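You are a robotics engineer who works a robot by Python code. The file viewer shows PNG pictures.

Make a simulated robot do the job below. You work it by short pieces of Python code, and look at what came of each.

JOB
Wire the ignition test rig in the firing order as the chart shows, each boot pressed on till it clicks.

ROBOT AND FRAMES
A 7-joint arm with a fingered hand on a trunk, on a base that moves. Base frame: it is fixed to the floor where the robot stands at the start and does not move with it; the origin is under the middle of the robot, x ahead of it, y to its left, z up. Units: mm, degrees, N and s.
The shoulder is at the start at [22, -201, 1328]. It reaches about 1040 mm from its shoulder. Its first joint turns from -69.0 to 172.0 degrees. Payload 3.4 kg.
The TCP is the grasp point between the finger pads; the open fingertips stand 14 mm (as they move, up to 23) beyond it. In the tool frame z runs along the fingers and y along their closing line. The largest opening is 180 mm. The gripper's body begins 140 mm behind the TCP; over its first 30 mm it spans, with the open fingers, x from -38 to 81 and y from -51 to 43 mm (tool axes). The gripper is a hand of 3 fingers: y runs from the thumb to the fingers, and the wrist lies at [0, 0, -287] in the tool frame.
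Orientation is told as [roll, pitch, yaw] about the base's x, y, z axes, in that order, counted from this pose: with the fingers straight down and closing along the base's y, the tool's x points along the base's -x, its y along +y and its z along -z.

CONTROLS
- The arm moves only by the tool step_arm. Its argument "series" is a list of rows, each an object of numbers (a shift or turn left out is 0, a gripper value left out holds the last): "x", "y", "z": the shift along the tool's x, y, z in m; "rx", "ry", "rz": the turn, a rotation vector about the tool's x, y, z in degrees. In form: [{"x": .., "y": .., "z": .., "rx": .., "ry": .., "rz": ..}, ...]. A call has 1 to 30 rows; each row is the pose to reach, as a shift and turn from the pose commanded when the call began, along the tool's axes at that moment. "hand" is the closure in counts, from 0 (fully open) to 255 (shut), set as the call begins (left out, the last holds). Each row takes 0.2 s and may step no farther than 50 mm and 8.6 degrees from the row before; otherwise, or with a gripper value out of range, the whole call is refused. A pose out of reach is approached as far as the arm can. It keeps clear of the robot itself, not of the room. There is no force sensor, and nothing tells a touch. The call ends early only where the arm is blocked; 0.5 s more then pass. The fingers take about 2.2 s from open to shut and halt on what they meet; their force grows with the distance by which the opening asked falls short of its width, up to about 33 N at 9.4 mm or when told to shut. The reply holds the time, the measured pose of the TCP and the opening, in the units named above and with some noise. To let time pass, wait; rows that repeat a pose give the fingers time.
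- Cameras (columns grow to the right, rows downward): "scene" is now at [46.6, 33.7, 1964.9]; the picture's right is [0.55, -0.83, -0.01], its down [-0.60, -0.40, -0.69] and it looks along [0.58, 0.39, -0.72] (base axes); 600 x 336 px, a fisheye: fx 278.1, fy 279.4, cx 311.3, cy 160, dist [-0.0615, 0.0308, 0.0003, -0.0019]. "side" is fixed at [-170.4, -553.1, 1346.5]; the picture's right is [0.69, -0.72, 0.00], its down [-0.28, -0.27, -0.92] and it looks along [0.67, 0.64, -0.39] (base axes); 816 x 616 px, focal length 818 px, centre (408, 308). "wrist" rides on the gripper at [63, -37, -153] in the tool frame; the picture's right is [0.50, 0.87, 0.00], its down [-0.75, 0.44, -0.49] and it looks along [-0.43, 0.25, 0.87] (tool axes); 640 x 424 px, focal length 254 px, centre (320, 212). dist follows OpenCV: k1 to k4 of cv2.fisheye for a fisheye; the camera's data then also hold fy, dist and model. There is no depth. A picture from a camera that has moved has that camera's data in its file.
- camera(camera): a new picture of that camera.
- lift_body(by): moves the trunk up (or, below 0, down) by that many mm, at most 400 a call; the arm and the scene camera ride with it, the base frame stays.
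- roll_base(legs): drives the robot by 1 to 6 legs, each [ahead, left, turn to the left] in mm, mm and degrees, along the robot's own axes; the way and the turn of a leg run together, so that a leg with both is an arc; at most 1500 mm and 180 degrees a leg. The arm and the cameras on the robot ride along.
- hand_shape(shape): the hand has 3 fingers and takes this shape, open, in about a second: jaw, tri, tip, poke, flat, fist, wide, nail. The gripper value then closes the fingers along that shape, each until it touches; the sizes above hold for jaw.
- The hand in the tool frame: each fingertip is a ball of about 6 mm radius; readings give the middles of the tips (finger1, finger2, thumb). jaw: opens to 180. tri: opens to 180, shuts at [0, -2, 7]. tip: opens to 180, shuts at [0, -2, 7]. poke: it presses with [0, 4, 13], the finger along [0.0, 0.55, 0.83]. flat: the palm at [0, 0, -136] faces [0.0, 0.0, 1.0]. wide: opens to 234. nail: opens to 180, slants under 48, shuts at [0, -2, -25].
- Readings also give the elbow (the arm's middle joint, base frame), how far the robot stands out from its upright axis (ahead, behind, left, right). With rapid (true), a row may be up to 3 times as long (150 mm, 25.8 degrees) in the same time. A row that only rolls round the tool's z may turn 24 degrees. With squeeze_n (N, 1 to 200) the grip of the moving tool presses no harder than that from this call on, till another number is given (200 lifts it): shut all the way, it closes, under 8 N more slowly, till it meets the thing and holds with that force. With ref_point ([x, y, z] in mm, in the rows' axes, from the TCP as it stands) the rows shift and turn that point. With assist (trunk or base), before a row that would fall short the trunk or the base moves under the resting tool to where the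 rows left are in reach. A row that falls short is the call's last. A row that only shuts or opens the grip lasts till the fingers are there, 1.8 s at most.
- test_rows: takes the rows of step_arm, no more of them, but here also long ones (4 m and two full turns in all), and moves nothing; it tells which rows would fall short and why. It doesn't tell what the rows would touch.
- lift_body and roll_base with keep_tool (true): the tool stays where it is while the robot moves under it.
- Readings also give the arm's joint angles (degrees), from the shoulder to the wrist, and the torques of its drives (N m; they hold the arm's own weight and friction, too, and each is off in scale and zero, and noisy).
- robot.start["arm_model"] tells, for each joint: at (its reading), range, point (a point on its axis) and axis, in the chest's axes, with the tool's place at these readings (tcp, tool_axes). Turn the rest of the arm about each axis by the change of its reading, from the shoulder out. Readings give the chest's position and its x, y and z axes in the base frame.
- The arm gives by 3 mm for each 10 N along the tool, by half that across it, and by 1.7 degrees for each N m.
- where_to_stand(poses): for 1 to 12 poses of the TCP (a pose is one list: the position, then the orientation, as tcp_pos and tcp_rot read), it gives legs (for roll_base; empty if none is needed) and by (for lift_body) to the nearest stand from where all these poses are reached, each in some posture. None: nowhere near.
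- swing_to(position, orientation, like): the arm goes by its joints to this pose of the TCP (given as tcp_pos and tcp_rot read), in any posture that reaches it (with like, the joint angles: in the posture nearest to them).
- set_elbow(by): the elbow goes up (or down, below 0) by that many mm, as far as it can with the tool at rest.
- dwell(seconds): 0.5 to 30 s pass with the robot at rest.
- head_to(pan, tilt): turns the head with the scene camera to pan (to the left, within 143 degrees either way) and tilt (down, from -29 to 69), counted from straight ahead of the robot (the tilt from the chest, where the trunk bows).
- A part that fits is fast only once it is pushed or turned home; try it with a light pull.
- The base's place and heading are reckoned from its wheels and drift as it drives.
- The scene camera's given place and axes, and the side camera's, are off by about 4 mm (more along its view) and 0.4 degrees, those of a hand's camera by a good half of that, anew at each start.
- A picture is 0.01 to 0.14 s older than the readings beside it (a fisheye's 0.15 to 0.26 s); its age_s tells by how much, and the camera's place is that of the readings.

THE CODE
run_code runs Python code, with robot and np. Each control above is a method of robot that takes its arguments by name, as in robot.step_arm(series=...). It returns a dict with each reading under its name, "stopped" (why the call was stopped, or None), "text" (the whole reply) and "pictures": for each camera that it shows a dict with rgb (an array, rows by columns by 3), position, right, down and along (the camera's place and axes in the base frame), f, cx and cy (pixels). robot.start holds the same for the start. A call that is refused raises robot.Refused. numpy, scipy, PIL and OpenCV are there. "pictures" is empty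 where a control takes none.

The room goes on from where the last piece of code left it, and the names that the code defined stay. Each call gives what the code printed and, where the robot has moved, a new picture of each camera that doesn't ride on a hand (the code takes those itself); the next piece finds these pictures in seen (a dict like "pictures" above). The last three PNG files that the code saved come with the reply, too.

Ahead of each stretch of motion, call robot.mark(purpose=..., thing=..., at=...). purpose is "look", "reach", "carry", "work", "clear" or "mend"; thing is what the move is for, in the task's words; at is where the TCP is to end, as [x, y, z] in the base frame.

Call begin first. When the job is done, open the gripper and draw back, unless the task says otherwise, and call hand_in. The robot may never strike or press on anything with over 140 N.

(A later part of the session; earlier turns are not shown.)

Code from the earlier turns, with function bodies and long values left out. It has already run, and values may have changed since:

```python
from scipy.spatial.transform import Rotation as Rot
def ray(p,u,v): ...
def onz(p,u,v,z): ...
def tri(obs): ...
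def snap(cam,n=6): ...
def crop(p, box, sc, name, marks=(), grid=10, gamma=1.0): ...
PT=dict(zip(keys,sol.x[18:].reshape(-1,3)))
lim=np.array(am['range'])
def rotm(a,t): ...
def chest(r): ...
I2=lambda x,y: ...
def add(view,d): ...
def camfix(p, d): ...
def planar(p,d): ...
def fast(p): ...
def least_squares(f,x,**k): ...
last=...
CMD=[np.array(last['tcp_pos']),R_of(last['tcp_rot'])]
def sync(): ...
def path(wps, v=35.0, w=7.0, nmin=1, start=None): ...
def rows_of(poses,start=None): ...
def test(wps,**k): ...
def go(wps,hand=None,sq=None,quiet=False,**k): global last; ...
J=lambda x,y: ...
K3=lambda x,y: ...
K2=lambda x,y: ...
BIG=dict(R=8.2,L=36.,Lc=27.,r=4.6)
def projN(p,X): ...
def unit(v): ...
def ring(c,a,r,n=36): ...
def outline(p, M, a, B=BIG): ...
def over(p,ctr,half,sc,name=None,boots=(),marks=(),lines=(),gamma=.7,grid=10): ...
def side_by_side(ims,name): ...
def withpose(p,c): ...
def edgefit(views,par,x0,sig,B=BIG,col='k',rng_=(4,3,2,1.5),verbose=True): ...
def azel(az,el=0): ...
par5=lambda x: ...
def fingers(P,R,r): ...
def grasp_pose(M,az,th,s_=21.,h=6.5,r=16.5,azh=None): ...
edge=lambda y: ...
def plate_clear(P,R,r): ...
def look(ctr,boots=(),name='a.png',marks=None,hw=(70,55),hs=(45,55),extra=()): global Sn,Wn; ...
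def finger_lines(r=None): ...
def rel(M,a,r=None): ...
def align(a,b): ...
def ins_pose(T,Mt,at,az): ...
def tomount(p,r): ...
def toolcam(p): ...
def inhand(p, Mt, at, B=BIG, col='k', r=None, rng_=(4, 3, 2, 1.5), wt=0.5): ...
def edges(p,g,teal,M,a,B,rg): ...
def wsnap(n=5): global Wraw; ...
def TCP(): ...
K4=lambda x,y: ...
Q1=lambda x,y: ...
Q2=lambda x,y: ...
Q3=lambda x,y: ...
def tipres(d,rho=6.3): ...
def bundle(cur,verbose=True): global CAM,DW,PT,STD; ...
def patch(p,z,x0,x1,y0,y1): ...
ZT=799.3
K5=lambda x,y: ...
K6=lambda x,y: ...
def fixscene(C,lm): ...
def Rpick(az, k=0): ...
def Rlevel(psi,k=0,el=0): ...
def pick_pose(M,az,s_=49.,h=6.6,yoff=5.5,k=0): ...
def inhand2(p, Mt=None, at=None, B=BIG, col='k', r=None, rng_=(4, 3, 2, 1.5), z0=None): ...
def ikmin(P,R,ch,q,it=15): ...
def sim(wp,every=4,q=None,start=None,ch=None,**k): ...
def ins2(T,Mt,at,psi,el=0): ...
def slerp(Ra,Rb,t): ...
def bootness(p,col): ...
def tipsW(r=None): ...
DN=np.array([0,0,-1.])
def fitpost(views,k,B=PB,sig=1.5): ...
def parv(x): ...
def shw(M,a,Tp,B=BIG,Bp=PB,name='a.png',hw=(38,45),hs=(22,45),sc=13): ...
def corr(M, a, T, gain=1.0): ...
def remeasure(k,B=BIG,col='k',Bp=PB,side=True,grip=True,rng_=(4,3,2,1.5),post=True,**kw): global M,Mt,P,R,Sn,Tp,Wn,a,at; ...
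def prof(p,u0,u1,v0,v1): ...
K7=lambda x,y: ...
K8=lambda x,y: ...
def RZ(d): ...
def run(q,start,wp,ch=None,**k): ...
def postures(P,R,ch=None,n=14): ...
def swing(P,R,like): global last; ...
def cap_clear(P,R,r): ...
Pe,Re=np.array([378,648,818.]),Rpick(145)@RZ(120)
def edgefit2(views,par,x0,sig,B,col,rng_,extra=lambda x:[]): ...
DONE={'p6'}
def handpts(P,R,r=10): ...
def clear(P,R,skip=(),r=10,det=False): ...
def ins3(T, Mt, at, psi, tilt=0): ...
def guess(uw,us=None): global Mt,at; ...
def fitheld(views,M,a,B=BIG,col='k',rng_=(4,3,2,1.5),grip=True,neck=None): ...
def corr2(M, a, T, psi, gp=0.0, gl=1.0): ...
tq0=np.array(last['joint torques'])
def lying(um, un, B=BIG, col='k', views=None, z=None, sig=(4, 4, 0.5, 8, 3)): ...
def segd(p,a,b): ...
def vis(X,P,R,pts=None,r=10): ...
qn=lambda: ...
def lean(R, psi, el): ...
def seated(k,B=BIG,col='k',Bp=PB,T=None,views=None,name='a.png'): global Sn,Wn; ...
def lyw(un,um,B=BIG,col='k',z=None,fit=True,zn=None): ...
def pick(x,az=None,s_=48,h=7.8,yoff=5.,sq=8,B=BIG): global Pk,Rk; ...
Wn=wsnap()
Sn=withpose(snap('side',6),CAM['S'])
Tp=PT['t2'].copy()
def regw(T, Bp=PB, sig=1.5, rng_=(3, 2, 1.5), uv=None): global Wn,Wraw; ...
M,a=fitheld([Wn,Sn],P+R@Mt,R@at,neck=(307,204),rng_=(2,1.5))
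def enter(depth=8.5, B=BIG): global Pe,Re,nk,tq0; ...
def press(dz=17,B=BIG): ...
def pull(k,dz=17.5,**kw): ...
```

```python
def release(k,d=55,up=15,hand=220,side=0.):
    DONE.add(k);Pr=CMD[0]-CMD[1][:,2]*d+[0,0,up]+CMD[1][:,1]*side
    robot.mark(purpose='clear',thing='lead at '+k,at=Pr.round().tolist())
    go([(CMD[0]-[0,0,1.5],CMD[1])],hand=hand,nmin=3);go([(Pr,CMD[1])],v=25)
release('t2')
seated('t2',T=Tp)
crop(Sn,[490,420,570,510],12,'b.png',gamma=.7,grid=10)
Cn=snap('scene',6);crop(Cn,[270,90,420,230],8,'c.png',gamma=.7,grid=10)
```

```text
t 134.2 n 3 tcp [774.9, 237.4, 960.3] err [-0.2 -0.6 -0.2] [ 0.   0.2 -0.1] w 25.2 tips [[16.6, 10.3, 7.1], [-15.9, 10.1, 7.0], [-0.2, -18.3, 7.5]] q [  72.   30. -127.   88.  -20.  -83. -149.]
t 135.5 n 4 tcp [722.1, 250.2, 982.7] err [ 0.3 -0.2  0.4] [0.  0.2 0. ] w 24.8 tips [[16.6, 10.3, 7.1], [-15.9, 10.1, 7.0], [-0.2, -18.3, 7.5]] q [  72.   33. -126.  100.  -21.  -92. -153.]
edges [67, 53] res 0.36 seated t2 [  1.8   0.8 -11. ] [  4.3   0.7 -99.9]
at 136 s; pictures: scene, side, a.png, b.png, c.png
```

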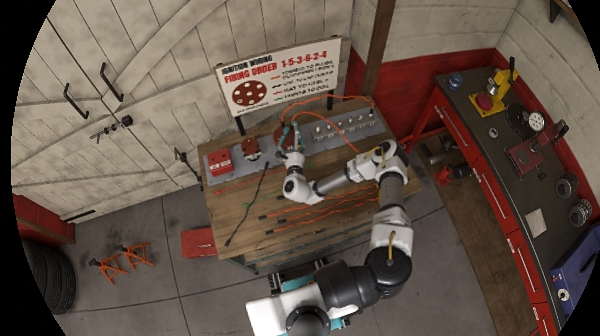

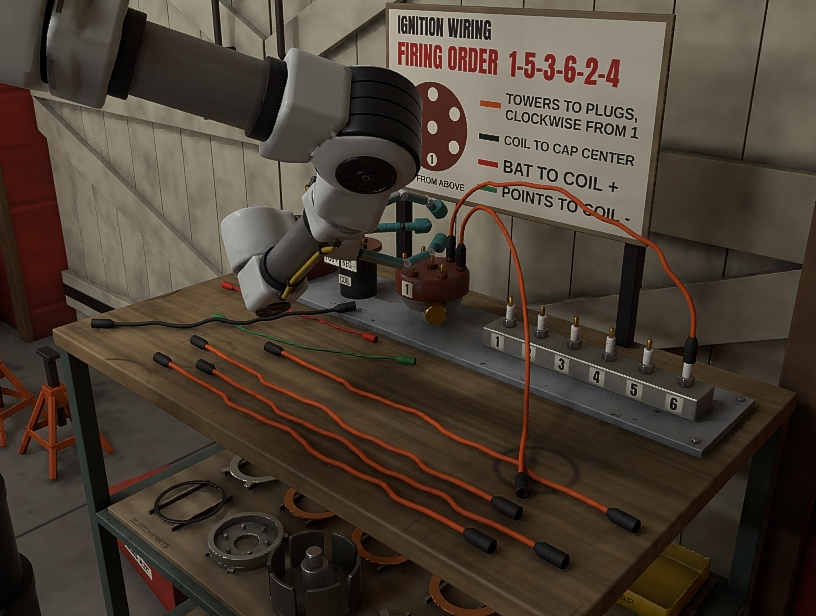

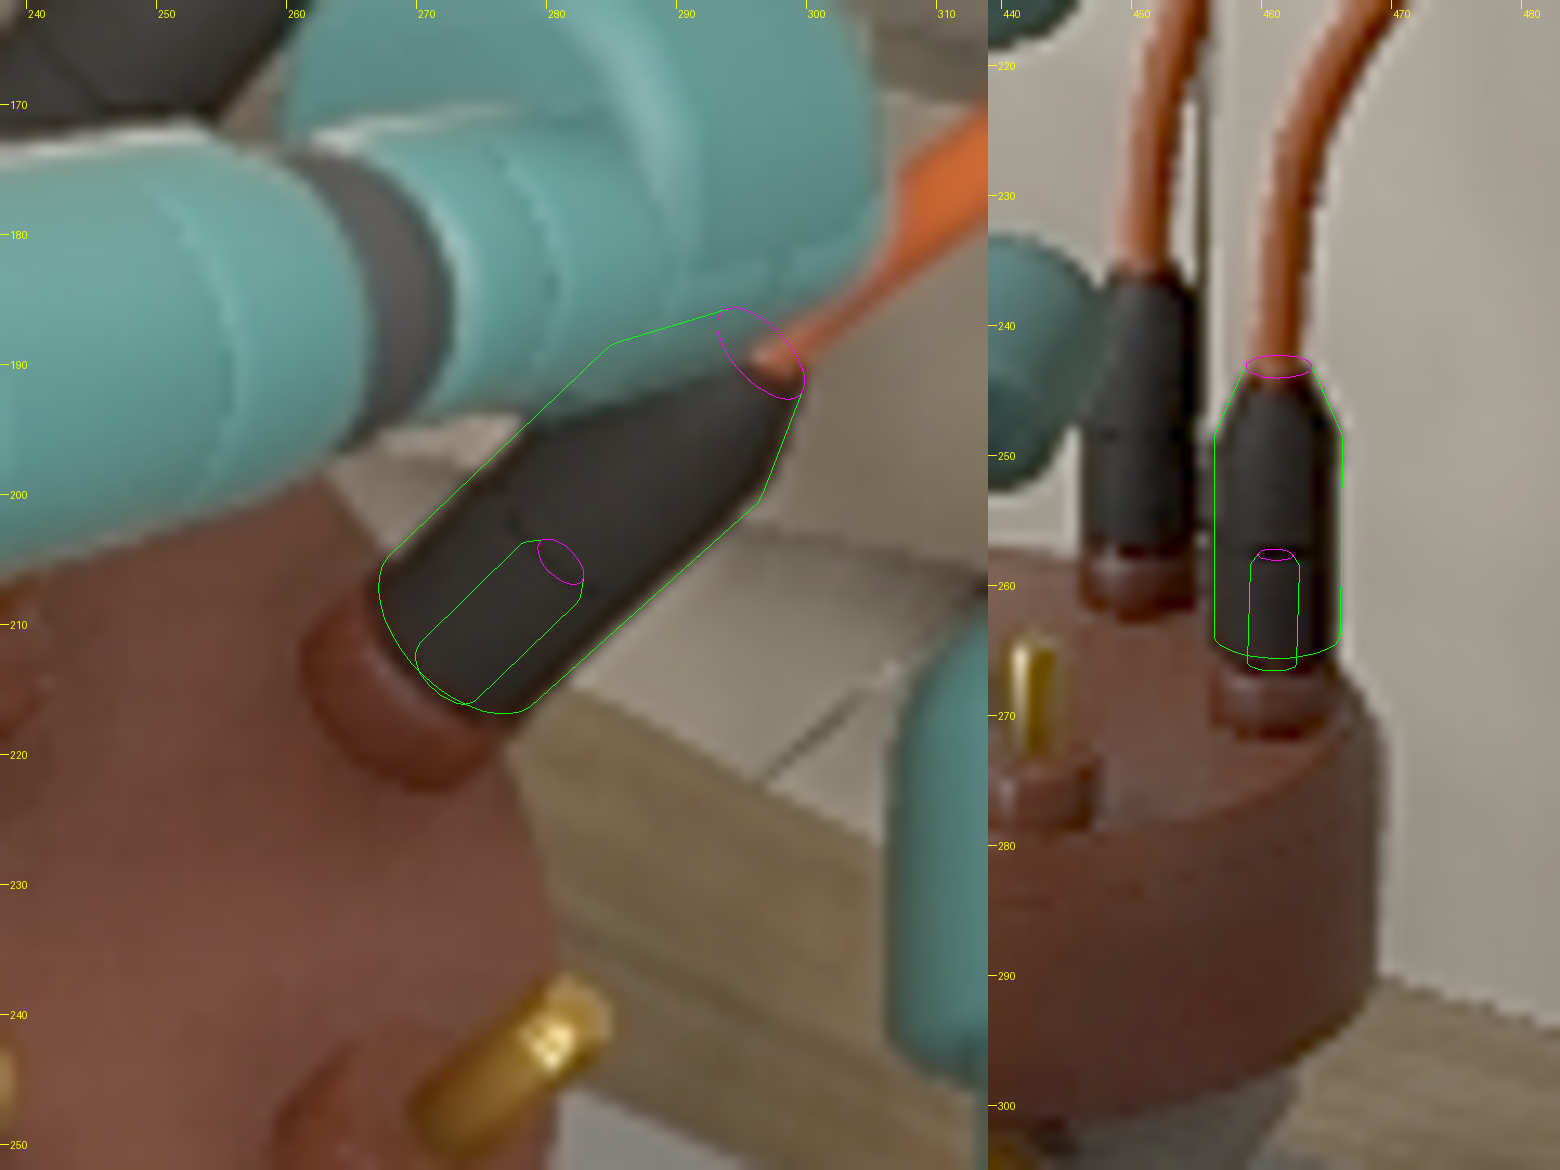

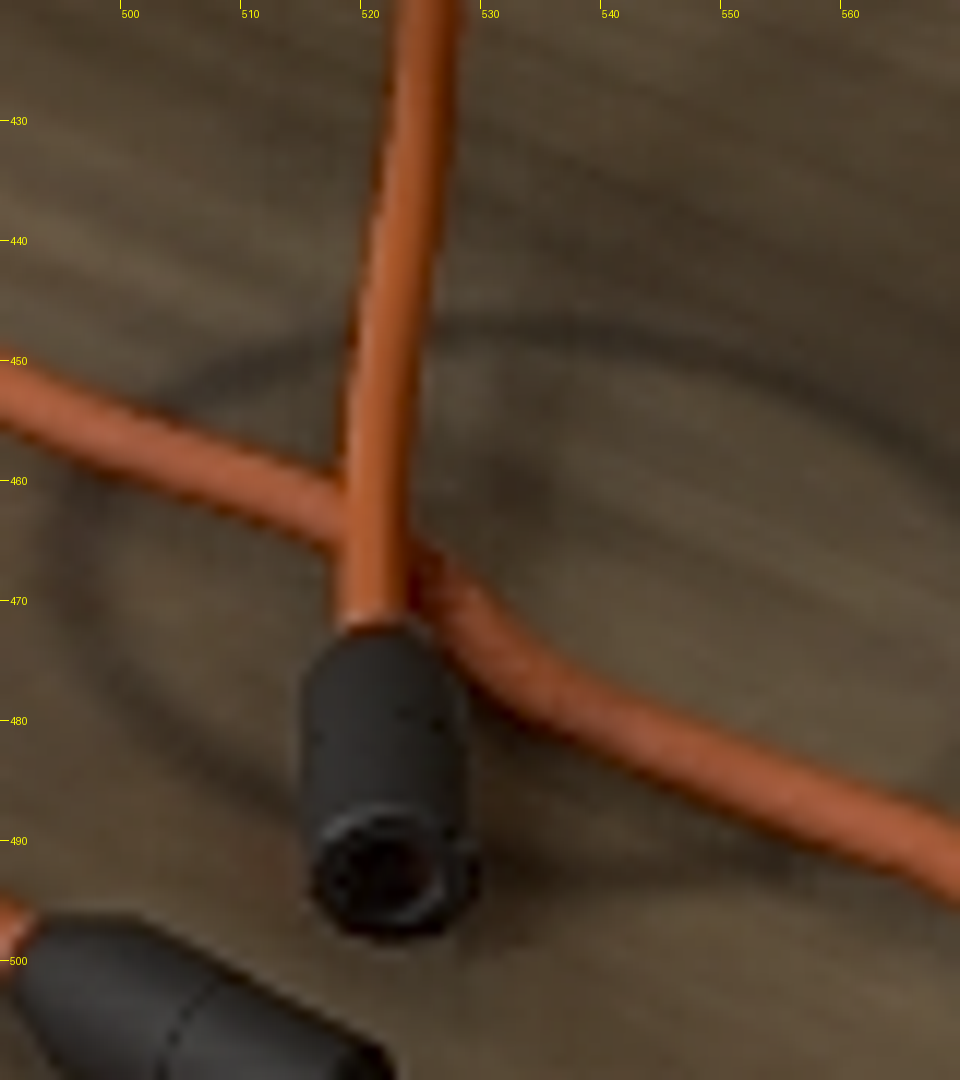

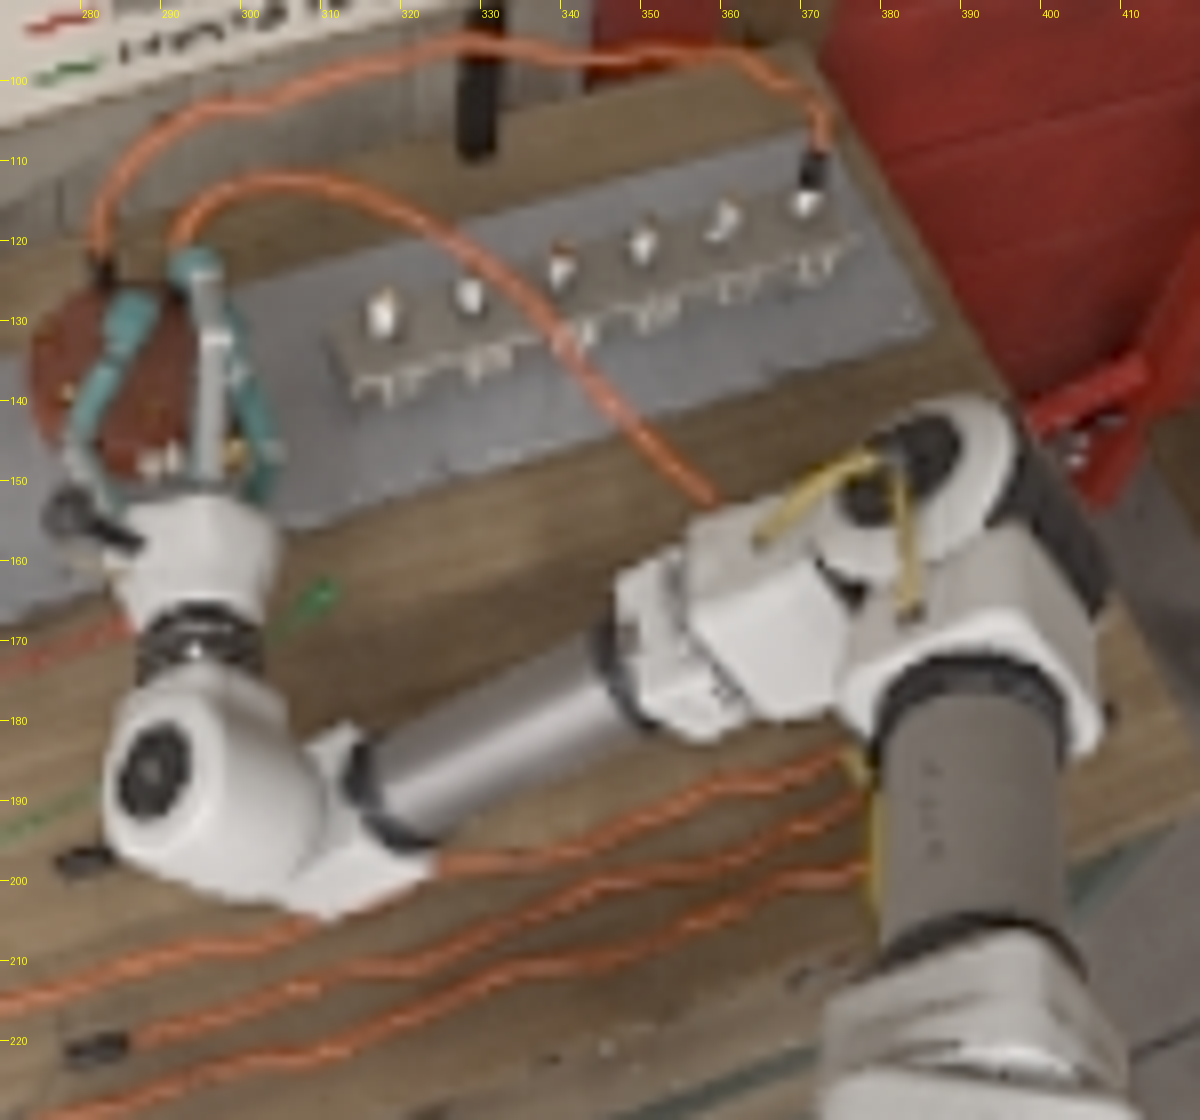

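```python
def onsphere(p,uv,c,L):
    o,d=ray(p,*uv);b=(c-o)@d;h=L*L-((c-o)@(c-o)-b*b);h=np.sqrt(max(h,0));return o+d*(b-h),o+d*(b+h)
m=onz(Sn,522.8,493,ZT+7.7);print(m,onsphere(Sn,(521.2,474),m,35))
n=onsphere(Sn,(521.2,474),m,35)[1];d=unit(m-n);x0=np.r_[m,np.degrees(np.arctan2(d[1],d[0])),np.degrees(np.arcsin(d[2]))];print(x0)
xaR=edgefit2([Sn],par5,x0,[3,3,.3,4,6],BIG,'k',(2,1.5));print(xaR)
over(Sn,xaR[:3],(30,30),14,'a.png',boots=[(*par5(xaR),BIG)])
print(onz(Sn,521,464,ZT+3.5),onz(Sn,500,456,ZT+3.5),onz(Sn,535,477,ZT+3.5))
```

```text
[ 470.5 -118.7  807. ] (array([ 458.9, -122.8,  839.8]), array([497.6, -96.6, 808.4]))
[ 470.5 -118.7  807.  -140.8   -2.3]
edges [63] res 0.27 [ 472.8 -116.8  807.  -141.6    3.9]
[521.3 -79.4 802.8] [517.7 -50.8 802.8] [ 510.7 -107.1  802.8]
at 136 s; pictures: a.png
```

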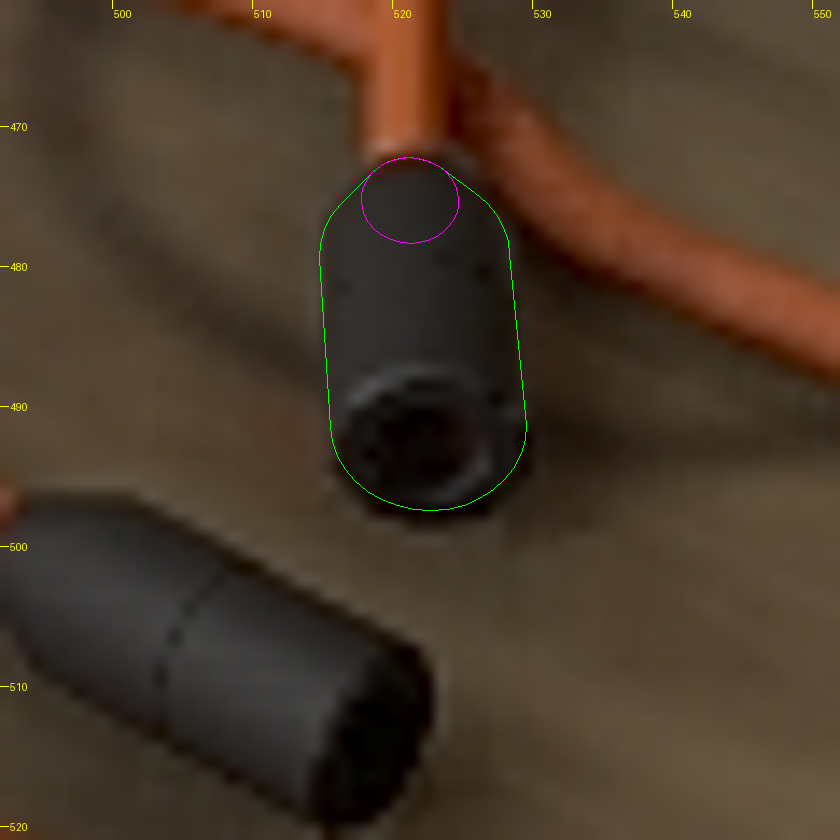

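```python
def ins2(T,Mt,at,psi,el=0):
    R=Rlevel(psi,0 if at[0]<0 else 180,el);R=align(R@at,np.array([0,0,-1.]))@R;return np.array(T)-R@Mt,R
def inhand2(p,Mt=None,at=None,B=BIG,col='k',r=None,rng_=(4,3,2,1.5),z0=None):
    r=r or last;T=np.array(r['fingertips']);tc=toolcam(p)
    if Mt is None: Mt=np.array([-49,-2.5,5.8]);at=np.array([-1.,0,0])
    sg=np.sign(at[0])
    def par(x): return x[:3],unit([sg,x[3],x[4]])
    def extra(x):
        M,a=par(x);c=M-a*(M[0]/a[0]);return [(c[2]-(T[:,2].mean()-.5 if z0 is None else z0))/.7,(c[1]-((T[0,1]+T[1,1])/2+T[2,1])/2)/.7]
    x=edgefit2([tc],par,np.r_[Mt,at[1]/abs(at[0]),at[2]/abs(at[0])],[4,3,3,.15,.15],B,col,rng_,extra)
    M,a=par(x);print('in hand: mouth',M,'axis',a*100,'at grip',M-a*(M[0]/a[0]));return M,a
def handpts(P,R,r=10):
    f=np.vstack(fingers(P,R,r));ex=[np.r_[P+R@np.array(c[:3]),c[3]] for c in [(0,0,-155,50),(0,0,-200,42),(0,0,-287,62),(63,-37,-165,24)]]
    return np.vstack([f,ex])
def gpose(c,ax,k=0,ln=0.,yoff=5.):
    # tool pose that has the cable point c (axis ax toward the mouth) between the tips; ln leans the hand about the cable so that the thumb is higher
    ax=unit(ax);x_=ax*(-1 if k==0 else 1);z=unit(DN-ax*(DN@ax));R=np.c_[x_,np.cross(z,x_),z]@rotm([1,0,0],np.radians(ln))
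    return np.array(c,float)-R@np.array([0,-yoff,7.1]),R
MtF=np.array([48.5,-4.,7.8]);atF=unit([1,-.07,0])
axR=azel(-141,-3);cR=np.array([497.6,-96.6,808.4])-axR*13
Pk,Rk=gpose(cR,axR,180,14,3);print(Pk,Rk,[ (Pk+Rk@np.array(t)).round(1) for t in [(15,8.5,7),(-15,8.5,7),(0,-17,7)]])
Pv=Pk-Rk[:,2]*30
Rm=slerp(CMD[1],Rk,.5);print('turn',np.degrees(Rot.from_matrix(CMD[1].T@Rk).magnitude()))
wp1=[(np.array([620,160,975.]),Rm),(Pv+[5,25,55],Rk),(Pv,Rk)]
q1=sim(wp1+[(Pk,Rk)],every=3)
for psi in (-35,-20,-5,10):
    Ph,Rh=ins3(PT['p2']+[0,0,13],MtF,atF,psi,4)
    wp2=[(Pk+[5,5,50],Rk),(np.array([610,-40,930.]),slerp(Rk,Rh,.45)),(np.array([720,40,965.]),slerp(Rk,Rh,.92)),(Ph,Rh)]
    q2,mg,mx,me,q6,pts=run(q1,(Pk,Rk),wp2)
    print(psi,q2.round(),round(mg),round(mx),round(me,1),round(q6),'vis',vis(PT['p2']+[0,0,12],Ph,Rh,pts),clear(Ph-[0,0,28],Rh,skip=('p2',)),pts[3].round(),pts[5].round())
```

```text
[504.5 -85.  815.2] [[-0.8 -0.6  0.2]
 [-0.6  0.8 -0.2]
 [-0.1 -0.2 -1. ]] [array([489.1, -89.1, 805.6]), array([512.4, -70.2, 807.2]), array([516.1, -99.1, 812.6])]
turn 144.78269086729676
    [717. 249. 982.] [  71.   33. -125.  100.  -20.  -93. -151.] wrist [ 442.  324. 1013.] elbow [ 368.   24. 1200.]
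    [687. 231. 981.] [  66.   32. -115.  104.  -12. -103. -142.] wrist [ 436.  358. 1039.] elbow [ 361.   31. 1174.]
    [656. 201. 979.] [  61.   34. -104.  109.   -4. -111. -132.] wrist [ 441.  364. 1076.] elbow [ 346.   24. 1155.]
    [628. 169. 976.] [  56.   37.  -92.  114.    5. -115. -121.] wrist [ 454.  347. 1120.] elbow [ 327.    7. 1143.]
    [601. 134. 971.] [  53.   42.  -81.  119.   17. -115. -108.] wrist [ 469.  304. 1162.] elbow [ 305.  -22. 1146.]
    [570.  86. 961.] [  47.   51.  -68.  124.   29. -111.  -97.] wrist [ 475.  225. 1194.] elbow [ 260.  -67. 1154.]
    [536.  24. 942.] [ 38.  64. -54. 126.  44. -98. -88.] wrist [ 469.  114. 1207.] elbow [ 190. -123. 1188.]
    [503. -58. 896.] [ 26.  79. -48. 120.  56. -74. -85.] wrist [ 448.  -14. 1175.] elbow [ 120. -162. 1250.]
    [505. -85. 815.] [ 22.  75. -52. 110.  50. -66. -88.] wrist [ 449.  -40. 1094.] elbow [ 123. -153. 1218.]
 end [ 22.  75. -52. 110.  50. -66. -88.] n 25 max step 9 err 7.4 wrist [ 449.  -40. 1094.] elbow [ 123. -153. 1218.]
-35 [ 23.  27. -45.  77. -56. -66.  15.] 14 10 0.0 55 vis (np.float64(25.0), 210) [('p1', 12.6), ('blk', 34.3), ('table', 48.7)] [ 212.   59. 1009.] [523. 231. 974.]
-20 [ 13.  31. -33.  83. -62. -44.  16.] 15 11 0.0 43 vis (np.float64(17.7), 172) [('p1', 23.1), ('blk', 39.8), ('p3', 46.4)] [ 159.   28. 1003.] [488. 164. 974.]
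-5 [  5.  16.  -2.  83. -68.  -5.  -2.] 16 15 0.0 5 vis (np.float64(3.0), 120) [('p1', 32.1), ('p3', 41.3), ('blk', 42.8)] [115. 107. 960.] [472.  90. 974.]
10 [  5.  29. -11.  83. -21.   4. -36.] 17 17 0.0 1 vis (np.float64(-4.1), 59) [('p3', 34.7), ('p1', 40.6), ('blk', 44.4)] [115.  29. 992.] [475.  14. 974.]
at 136 s; pictures: none, as the robot has not moved
```

```python
def margin2(q): 
    m=np.minimum(q-lim[:,0],lim[:,1]-q);m[3]=min(q[3]-12,144-q[3]);return m.min()
def run2(q,start,wp,**k):
    ch=chest(last);mg=999;mx=0;me=0;q6=999;ez=9999;tot=0
    for P_,R_ in path(wp,start=start,**k):
        q2,e,pts=ikmin(P_,R_,ch,q,4);mx=max(mx,np.abs(q2-q).max());tot+=np.abs(q2-q).sum();me=max(me,e);q=q2;mg=min(mg,margin2(q));q6=min(q6,abs(q[5]));ez=min(ez,pts[3][2])
    return q,dict(mg=round(float(mg)),mx=round(float(mx)),err=round(float(me),1),q6=round(float(q6)),ez=round(float(ez)),tot=round(float(tot))),pts
for ps in (10,30,50):
  for el in (45,60):
    wp1=[(np.array([620,160,975.]),lean(Rm,ps,el)),(Pv+[5,25,55],Rk),(Pv,Rk)]
    q1,o,pts=run2(qn(),CMD,wp1+[(Pk,Rk)]);print(ps,el,q1.round(),o,pts[3].round())
print(Rm[:,2])
```

```text
10 45 [  69.   78. -106.  111.   53.  -55.  -80.] {'mg': 12, 'mx': 5, 'err': 0.0, 'q6': 48, 'ez': 1206, 'tot': 388} [ 156. -159. 1279.]
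10 60 [  63.   78. -100.  111.   53.  -56.  -81.] {'mg': 16, 'mx': 6, 'err': 0.0, 'q6': 56, 'ez': 1205, 'tot': 370} [ 152. -159. 1274.]
30 45 [  76.   78. -114.  111.   53.  -54.  -79.] {'mg': 13, 'mx': 7, 'err': 0.0, 'q6': 27, 'ez': 1207, 'tot': 428} [ 161. -159. 1287.]
30 60 [  69.   78. -107.  111.   53.  -55.  -80.] {'mg': 17, 'mx': 8, 'err': 0.0, 'q6': 49, 'ez': 1206, 'tot': 405} [ 156. -159. 1280.]
50 45 [  94.   75. -136.  111.   54.  -49.  -75.] {'mg': 0, 'mx': 16, 'err': 12.4, 'q6': 18, 'ez': 1208, 'tot': 622} [ 177. -155. 1312.]
50 60 [  74.   78. -112.  111.   53.  -54.  -79.] {'mg': 4, 'mx': 10, 'err': 0.0, 'q6': 47, 'ez': 1207, 'tot': 495} [ 159. -159. 1285.]
[ 0.6 -0.6 -0.6]
at 136 s; pictures: none, as the robot has not moved
```

```python
robot.mark(purpose='reach',thing='free end of the lead from tower 2',at=Pk.round().tolist())
wp1=[(np.array([615,160,978.]),lean(Rm,10,58)),(Pv+[0,25,58],Rk),(Pv,Rk)]
go(wp1,hand=221,v=42,w=8)
look(cR,boots=[(cR+axR*48,axR,BIG)],hw=(75,70))
```

```text
t 141.5 n 25 tcp [499.7, -79.7, 845.4] err [0.9 0.7 1.1] [ 0.1  0.2 -0.2] w 25.0 tips [[16.6, 10.3, 7.1], [-15.9, 10.1, 7.0], [-0.2, -18.3, 7.5]] q [ 65.  80. -98. 116.  54. -61. -80.]
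at 142 s; pictures: scene, side, a.png
```

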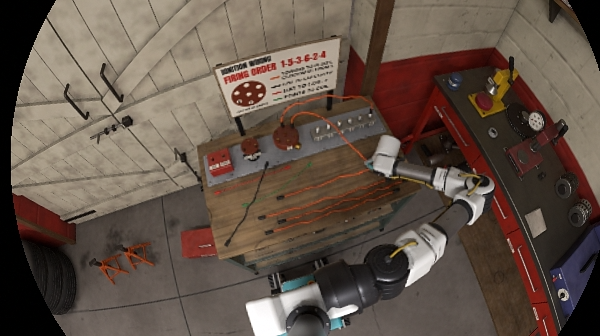

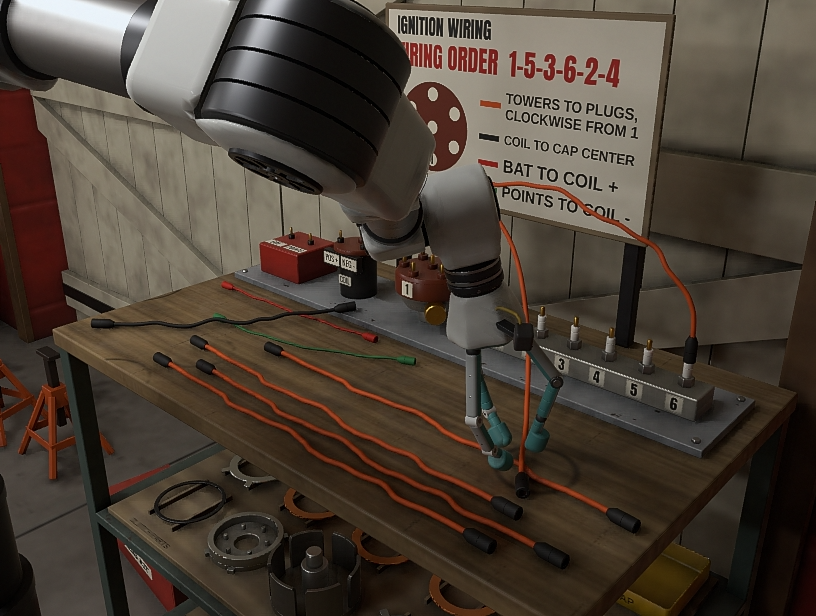

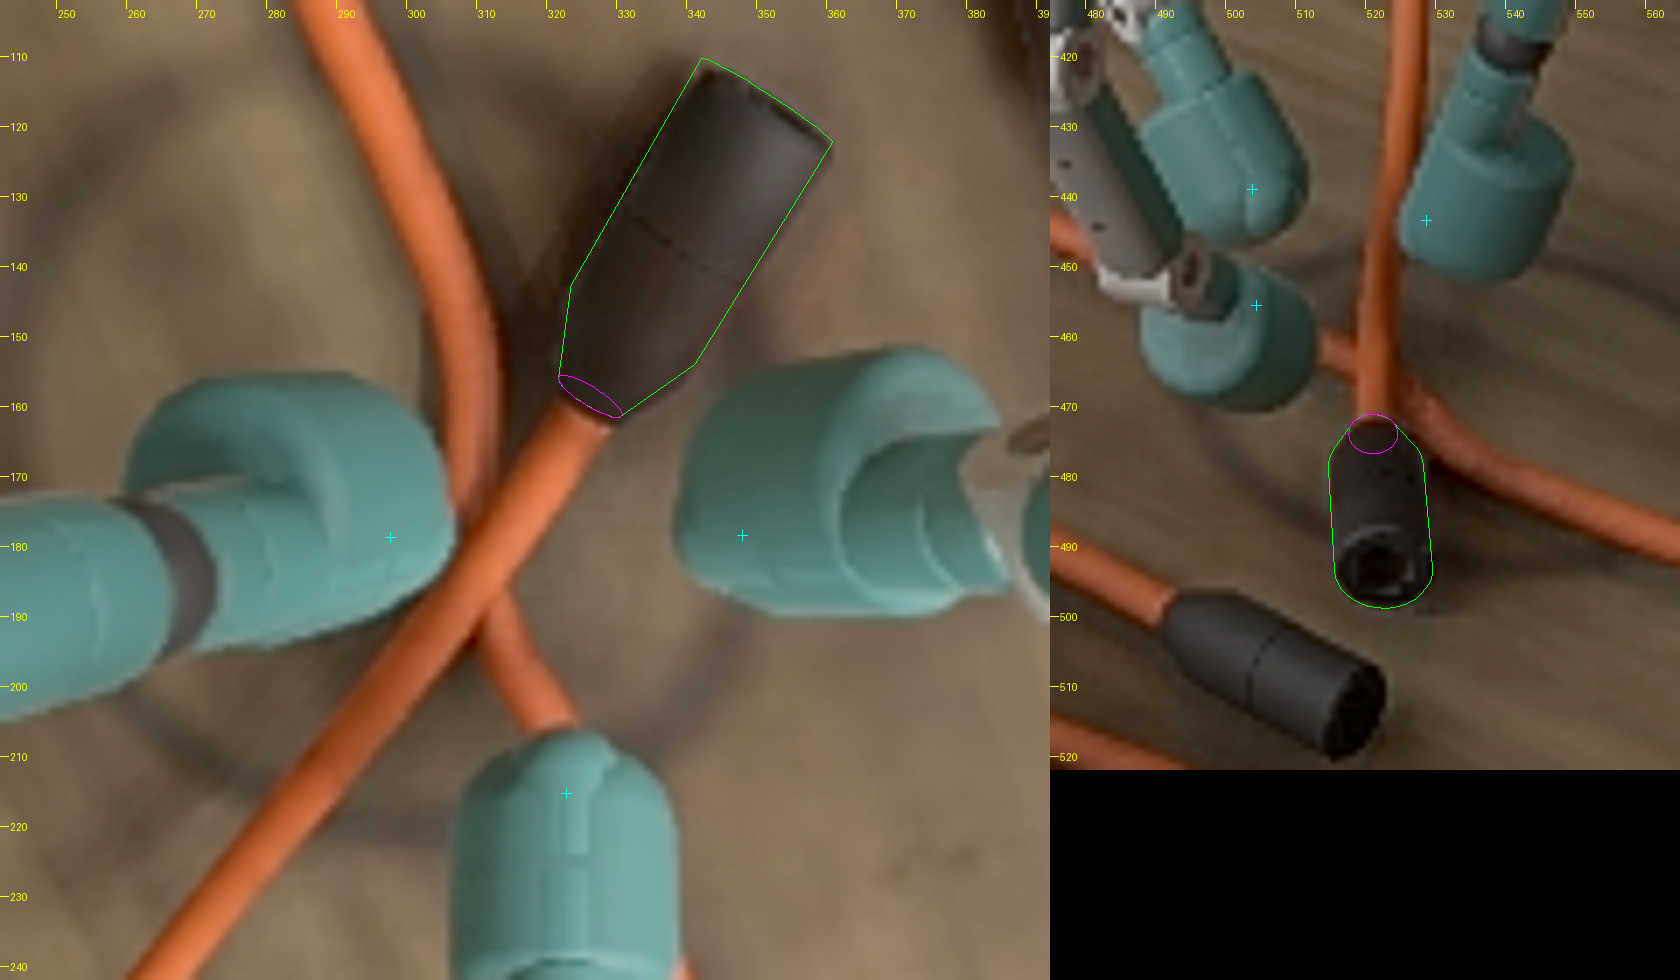

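```python
x=edgefit2([Wn,Sn],par5,np.r_[cR+axR*48,-141,-3],[2,2,.7,3,3],BIG,'k',(2,1.5));print(x)
for uv in [(303,130),(309.5,155),(310,188),(321,204)]: print('Oc',onz(Wn,*uv,ZT+3.5))
Mx,ax=par5(x);nk=Mx-ax*35;print(nk,onz(Wn,325.5,160.5,808.4),onz(Wn,310,183,809.8))
E=TCP()[0]-CMD[0];print(E)
```

```text
edges [117, 59] res 0.37 [ 470.7 -118.   806.6 -141.6    0.1]
Oc [ 508.8 -121.9  802.8]
Oc [ 511.1 -102.7  802.8]
Oc [521.2 -76.9 802.8]
Oc [517.2 -60.8 802.8]
[498.1 -96.3 806.6] [498.7 -95.5 808.4] [516.8 -82.6 809.8]
[-0.4  0.1  1.4]
at 142 s; pictures: none, as the robot has not moved
```

```python
axR=azel(-142.5,-3);cR=np.array([498.4,-95.8,808.2])-axR*12.5
Pk,Rk=gpose(cR,axR,180,14,3);Pk=Pk-E*[1,1,.7]+[0,0,.4]
go([(Pk-Rk[:,2]*13,Rk),(Pk,Rk)],v=12,nmin=3);tq=np.array(last['joint torques']);print(tq)
go([(Pk+Rk[:,1]*-1.5,Rk)],hand=255,sq=8,nmin=9)
Wn=wsnap();Mt,at=inhand2(Wn,MtF,atF);P,R=TCP();print(P-CMD[0],last['joint torques'])
look(P+R@Mt*.3,boots=[(P+R@Mt,R@at,BIG)])
```

```text
t 142.8 n 4 tcp [507.4, -81.9, 818.5] err [1.8 2.9 4.1] [ 0.1 -0.4  0.3] w 25.6 tips [[16.6, 10.3, 7.1], [-15.4, 8.6, 5.8], [-0.2, -18.3, 7.5]] q [ 63.  78. -99. 111.  52. -58. -78.]
[ 8.8  6.8  5.7 -1.5 -0.7 -0.5 -0.1]
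t 145.4 n 9 tcp [508.1, -83.4, 818.0] err [1.6 2.6 3.2] [ 0.  -0.5  0.2] w 6.1 tips [[9.5, 6.7, 7.1], [-10.3, 5.8, 6.2], [0.1, -7.6, 7.8]] q [ 63.  78. -99. 111.  52. -58. -78.]
edges [132] res 0.5 in hand: mouth [51.4 -5.   7.7] axis [99.7 -7.2  1.7] at grip [ 0.  -1.3  6.9]
[1.1 1.9 3.5] [9.65, 8.59, 4.52, -1.54, -0.45, -0.8, -0.22]
at 145 s; pictures: scene, side, a.png
```

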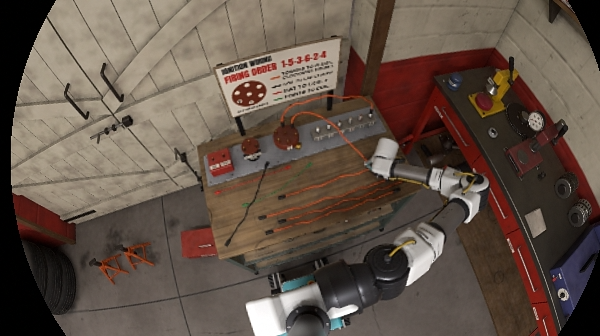

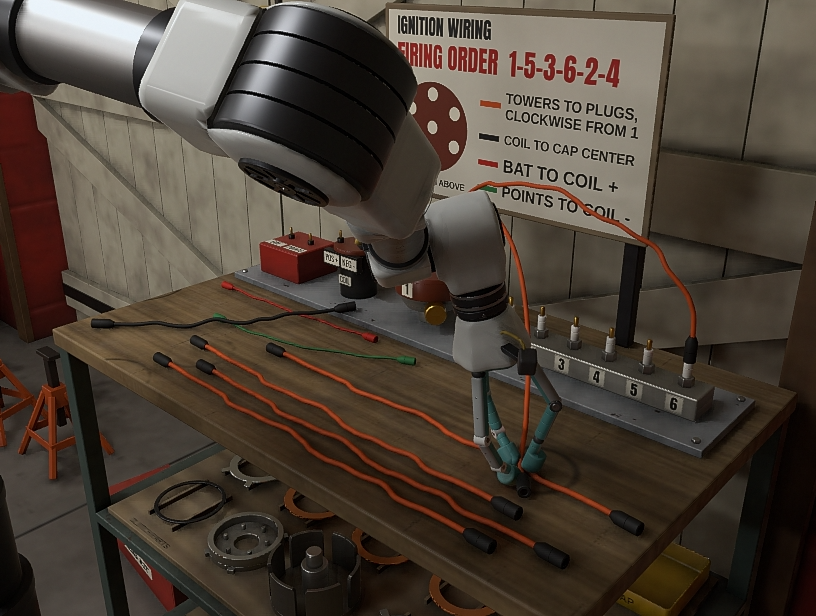

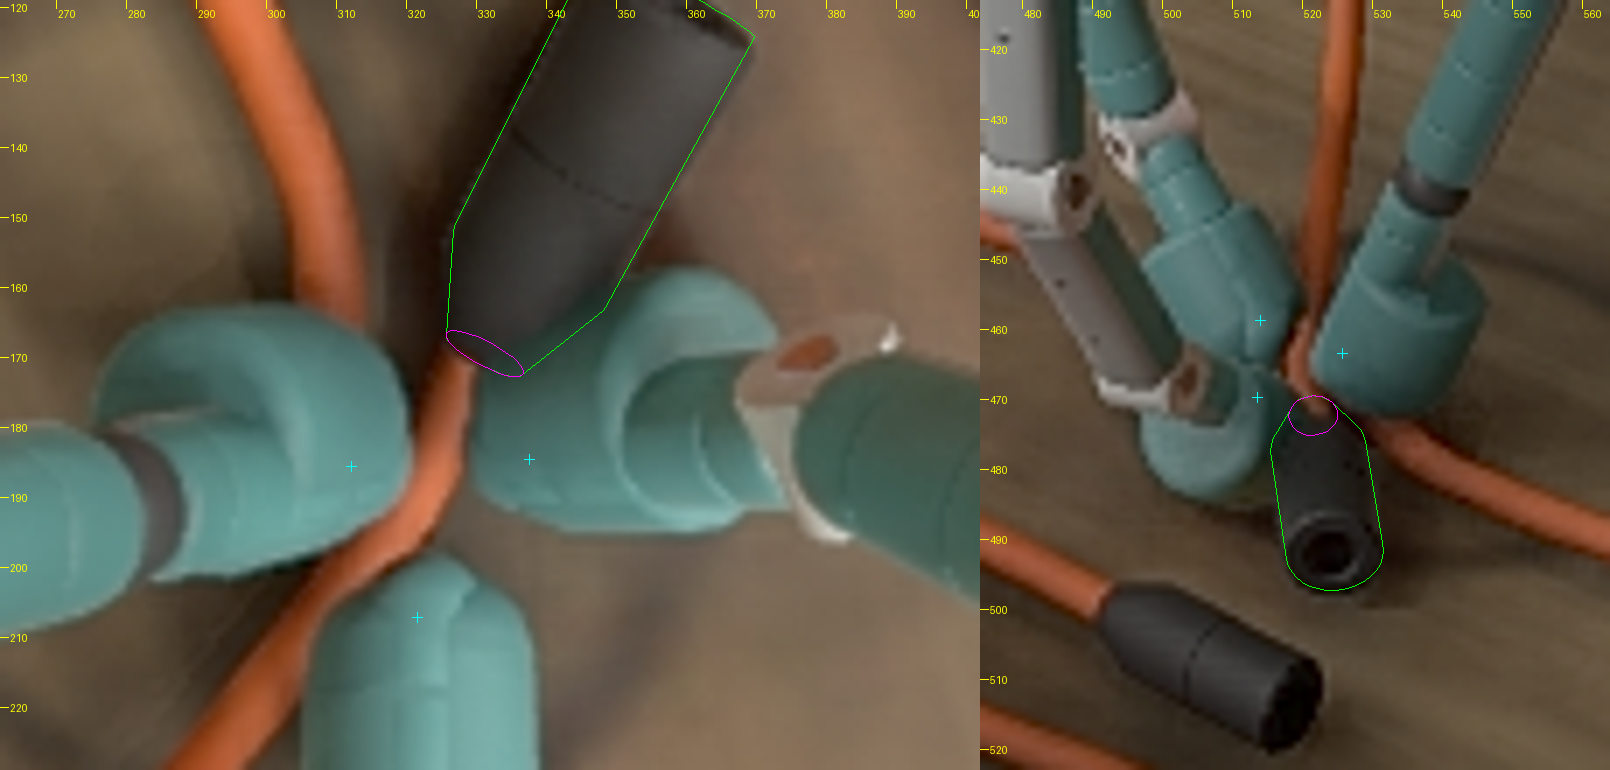

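```python
Ph,Rh=ins3(PT['p2']+[0,0,13],Mt,at,-25,3)
robot.mark(purpose='carry',thing='orange lead boot to plug 2',at=Ph.round().tolist())
Pk,Rk=CMD[0].copy(),CMD[1].copy()
go([(Pk+[8,8,45],Rk)],v=15)
Wn=wsnap();Mt,at=inhand2(Wn,Mt,at);P,R=TCP()
look(P+R@Mt*.5,boots=[(P+R@Mt,R@at,BIG)])
for psi in (-30,-22):
  Ph,Rh=ins3(PT['p2']+[0,0,13],Mt,at,psi,3)
  for ps,el in ((None,0),(-30,50),(0,50),(15,45)):
    Rm=slerp(Rk,Rh,.45);Rm=Rm if ps is None else lean(Rm,ps,el)
    wp2=[(np.array([605,-25,935.]),Rm),(np.array([715,45,968.]),slerp(Rk,Rh,.92)),(Ph,Rh)]
    q2,o,pts=run2(qn(),CMD,wp2);print(psi,ps,el,Rm[:,2],q2.round(),o,vis(PT['p2']+[0,0,8],Ph,Rh,pts),pts[3].round())
```

```text
t 146.9 n 5 tcp [513.7, -76.7, 860.2] err [-0.8  1.3  0.4] [-0.1 -0.1  0.1] w 5.9 tips [[9.5, 6.7, 7.1], [-10.3, 5.8, 6.2], [0.1, -7.6, 7.8]] q [ 66.  79. -96. 115.  56. -64. -80.]
edges [65] res 0.2 in hand: mouth [51.5 -6.9  8.7] axis [ 99.2 -12.2   4. ] at grip [ 0.  -0.5  6.6]
-30 None 0 [ 0.7 -0.2 -0.7] [ 47.  43. -89.  84. -32. -79.  37.] {'mg': 23, 'mx': 11, 'err': 0.0, 'q6': 50, 'ez': 1121, 'tot': 362} (np.float64(27.9), 130) [ 277.  -29. 1121.]
-30 -30 50 [ 0.6 -0.3 -0.8] [ 48.  43. -90.  84. -32. -79.  37.] {'mg': 23, 'mx': 9, 'err': 0.0, 'q6': 62, 'ez': 1123, 'tot': 327} (np.float64(27.9), 129) [ 279.  -29. 1123.]
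-30 0 50 [ 0.6 -0.  -0.8] [ 46.  43. -88.  84. -33. -78.  36.] {'mg': 26, 'mx': 15, 'err': 0.0, 'q6': 36, 'ez': 1118, 'tot': 391} (np.float64(27.9), 131) [ 275.  -28. 1118.]
-30 15 45 [ 0.7  0.2 -0.7] [ 45.  43. -86.  84. -34. -78.  36.] {'mg': 29, 'mx': 32, 'err': 0.0, 'q6': 16, 'ez': 1113, 'tot': 452} (np.float64(27.9), 133) [ 272.  -27. 1113.]
-22 None 0 [ 0.7 -0.1 -0.7] [ 45.  48. -88.  86. -38. -69.  39.] {'mg': 23, 'mx': 12, 'err': 0.0, 'q6': 44, 'ez': 1131, 'tot': 368} (np.float64(23.6), 119) [ 256.  -55. 1131.]
-22 -30 50 [ 0.6 -0.3 -0.8] [ 46.  48. -89.  86. -38. -70.  40.] {'mg': 23, 'mx': 9, 'err': 0.0, 'q6': 62, 'ez': 1132, 'tot': 331} (np.float64(23.6), 119) [ 257.  -55. 1132.]
-22 0 50 [ 0.6 -0.  -0.8] [ 44.  48. -86.  86. -39. -69.  39.] {'mg': 26, 'mx': 15, 'err': 0.0, 'q6': 36, 'ez': 1127, 'tot': 386} (np.float64(23.6), 121) [ 254.  -54. 1127.]
-22 15 45 [ 0.7  0.2 -0.7] [ 43.  48. -84.  86. -39. -68.  38.] {'mg': 28, 'mx': 30, 'err': 0.0, 'q6': 15, 'ez': 1123, 'tot': 445} (np.float64(23.6), 123) [ 250.  -53. 1123.]
at 147 s; pictures: scene, side, a.png
```

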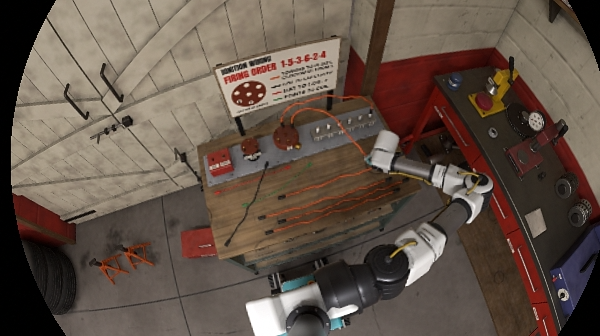

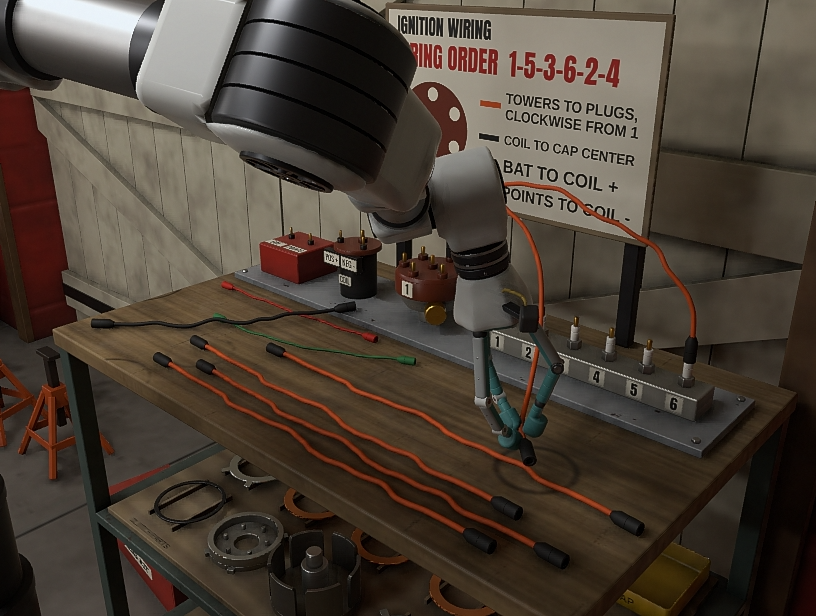

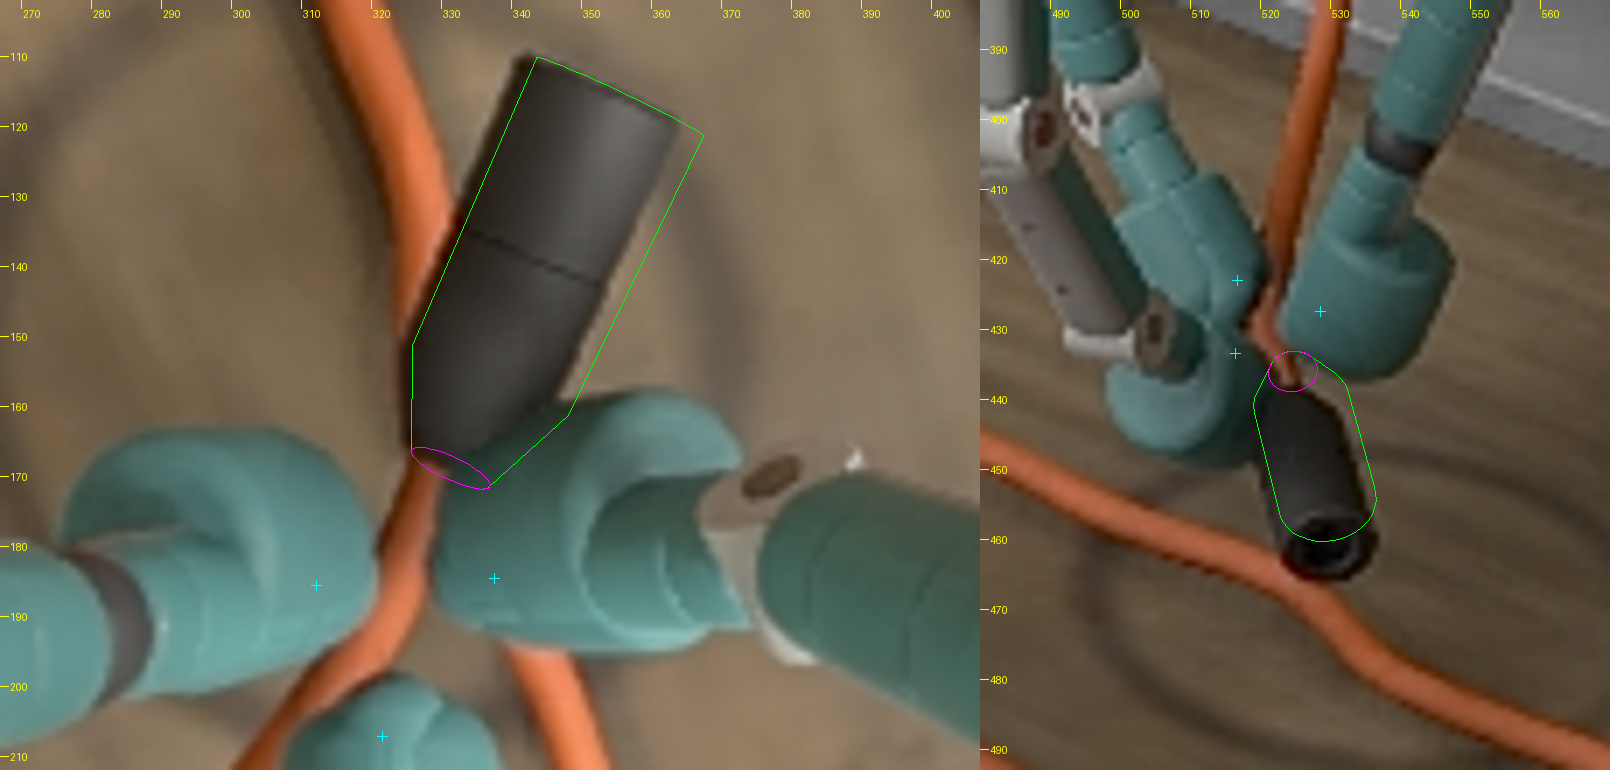

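```python
def fitfree(uw_m,us_m,uw_n=None,us_n=None,B=BIG,col='k',views=None):
    global Mt,at,M,a,P,R
    P,R=TCP();m=tri([(Wn,*uw_m),(Sn,*us_m)])[0]
    n=tri([(Wn,*uw_n),(Sn,*us_n)])[0] if uw_n is not None else P+R@np.array([np.sign(at[0])*14,-2,8.])
    d=unit(m-n);x=edgefit2(views or [Wn,Sn],par5,np.r_[m,np.degrees(np.arctan2(d[1],d[0])),np.degrees(np.arcsin(d[2]))],[3,3,3,8,8],B,col,(3,2,1.5))
    M,a=par5(x);Mt,at=R.T@(M-P),R.T@a;print('tool mouth',Mt,at*100,'neck',Mt-at*B['L'],'len guess',np.linalg.norm(m-n).round(1))
fitfree((352.5,114),(529.8,460.8),(328.5,168),(524,438.5))
side_by_side([over(Wn,M-a*25,(60,60),7,boots=[(M,a,BIG)]),over(Sn,M-a*25,(40,60),7,boots=[(M,a,BIG)])],'a.png')
```

```text
edges [130, 36] res 0.48 tool mouth [50.5 -7.2 16.2] [ 98.8 -15.5   0.3] neck [15.9 -1.8 16.1] len guess 36.7
at 147 s; pictures: a.png
```

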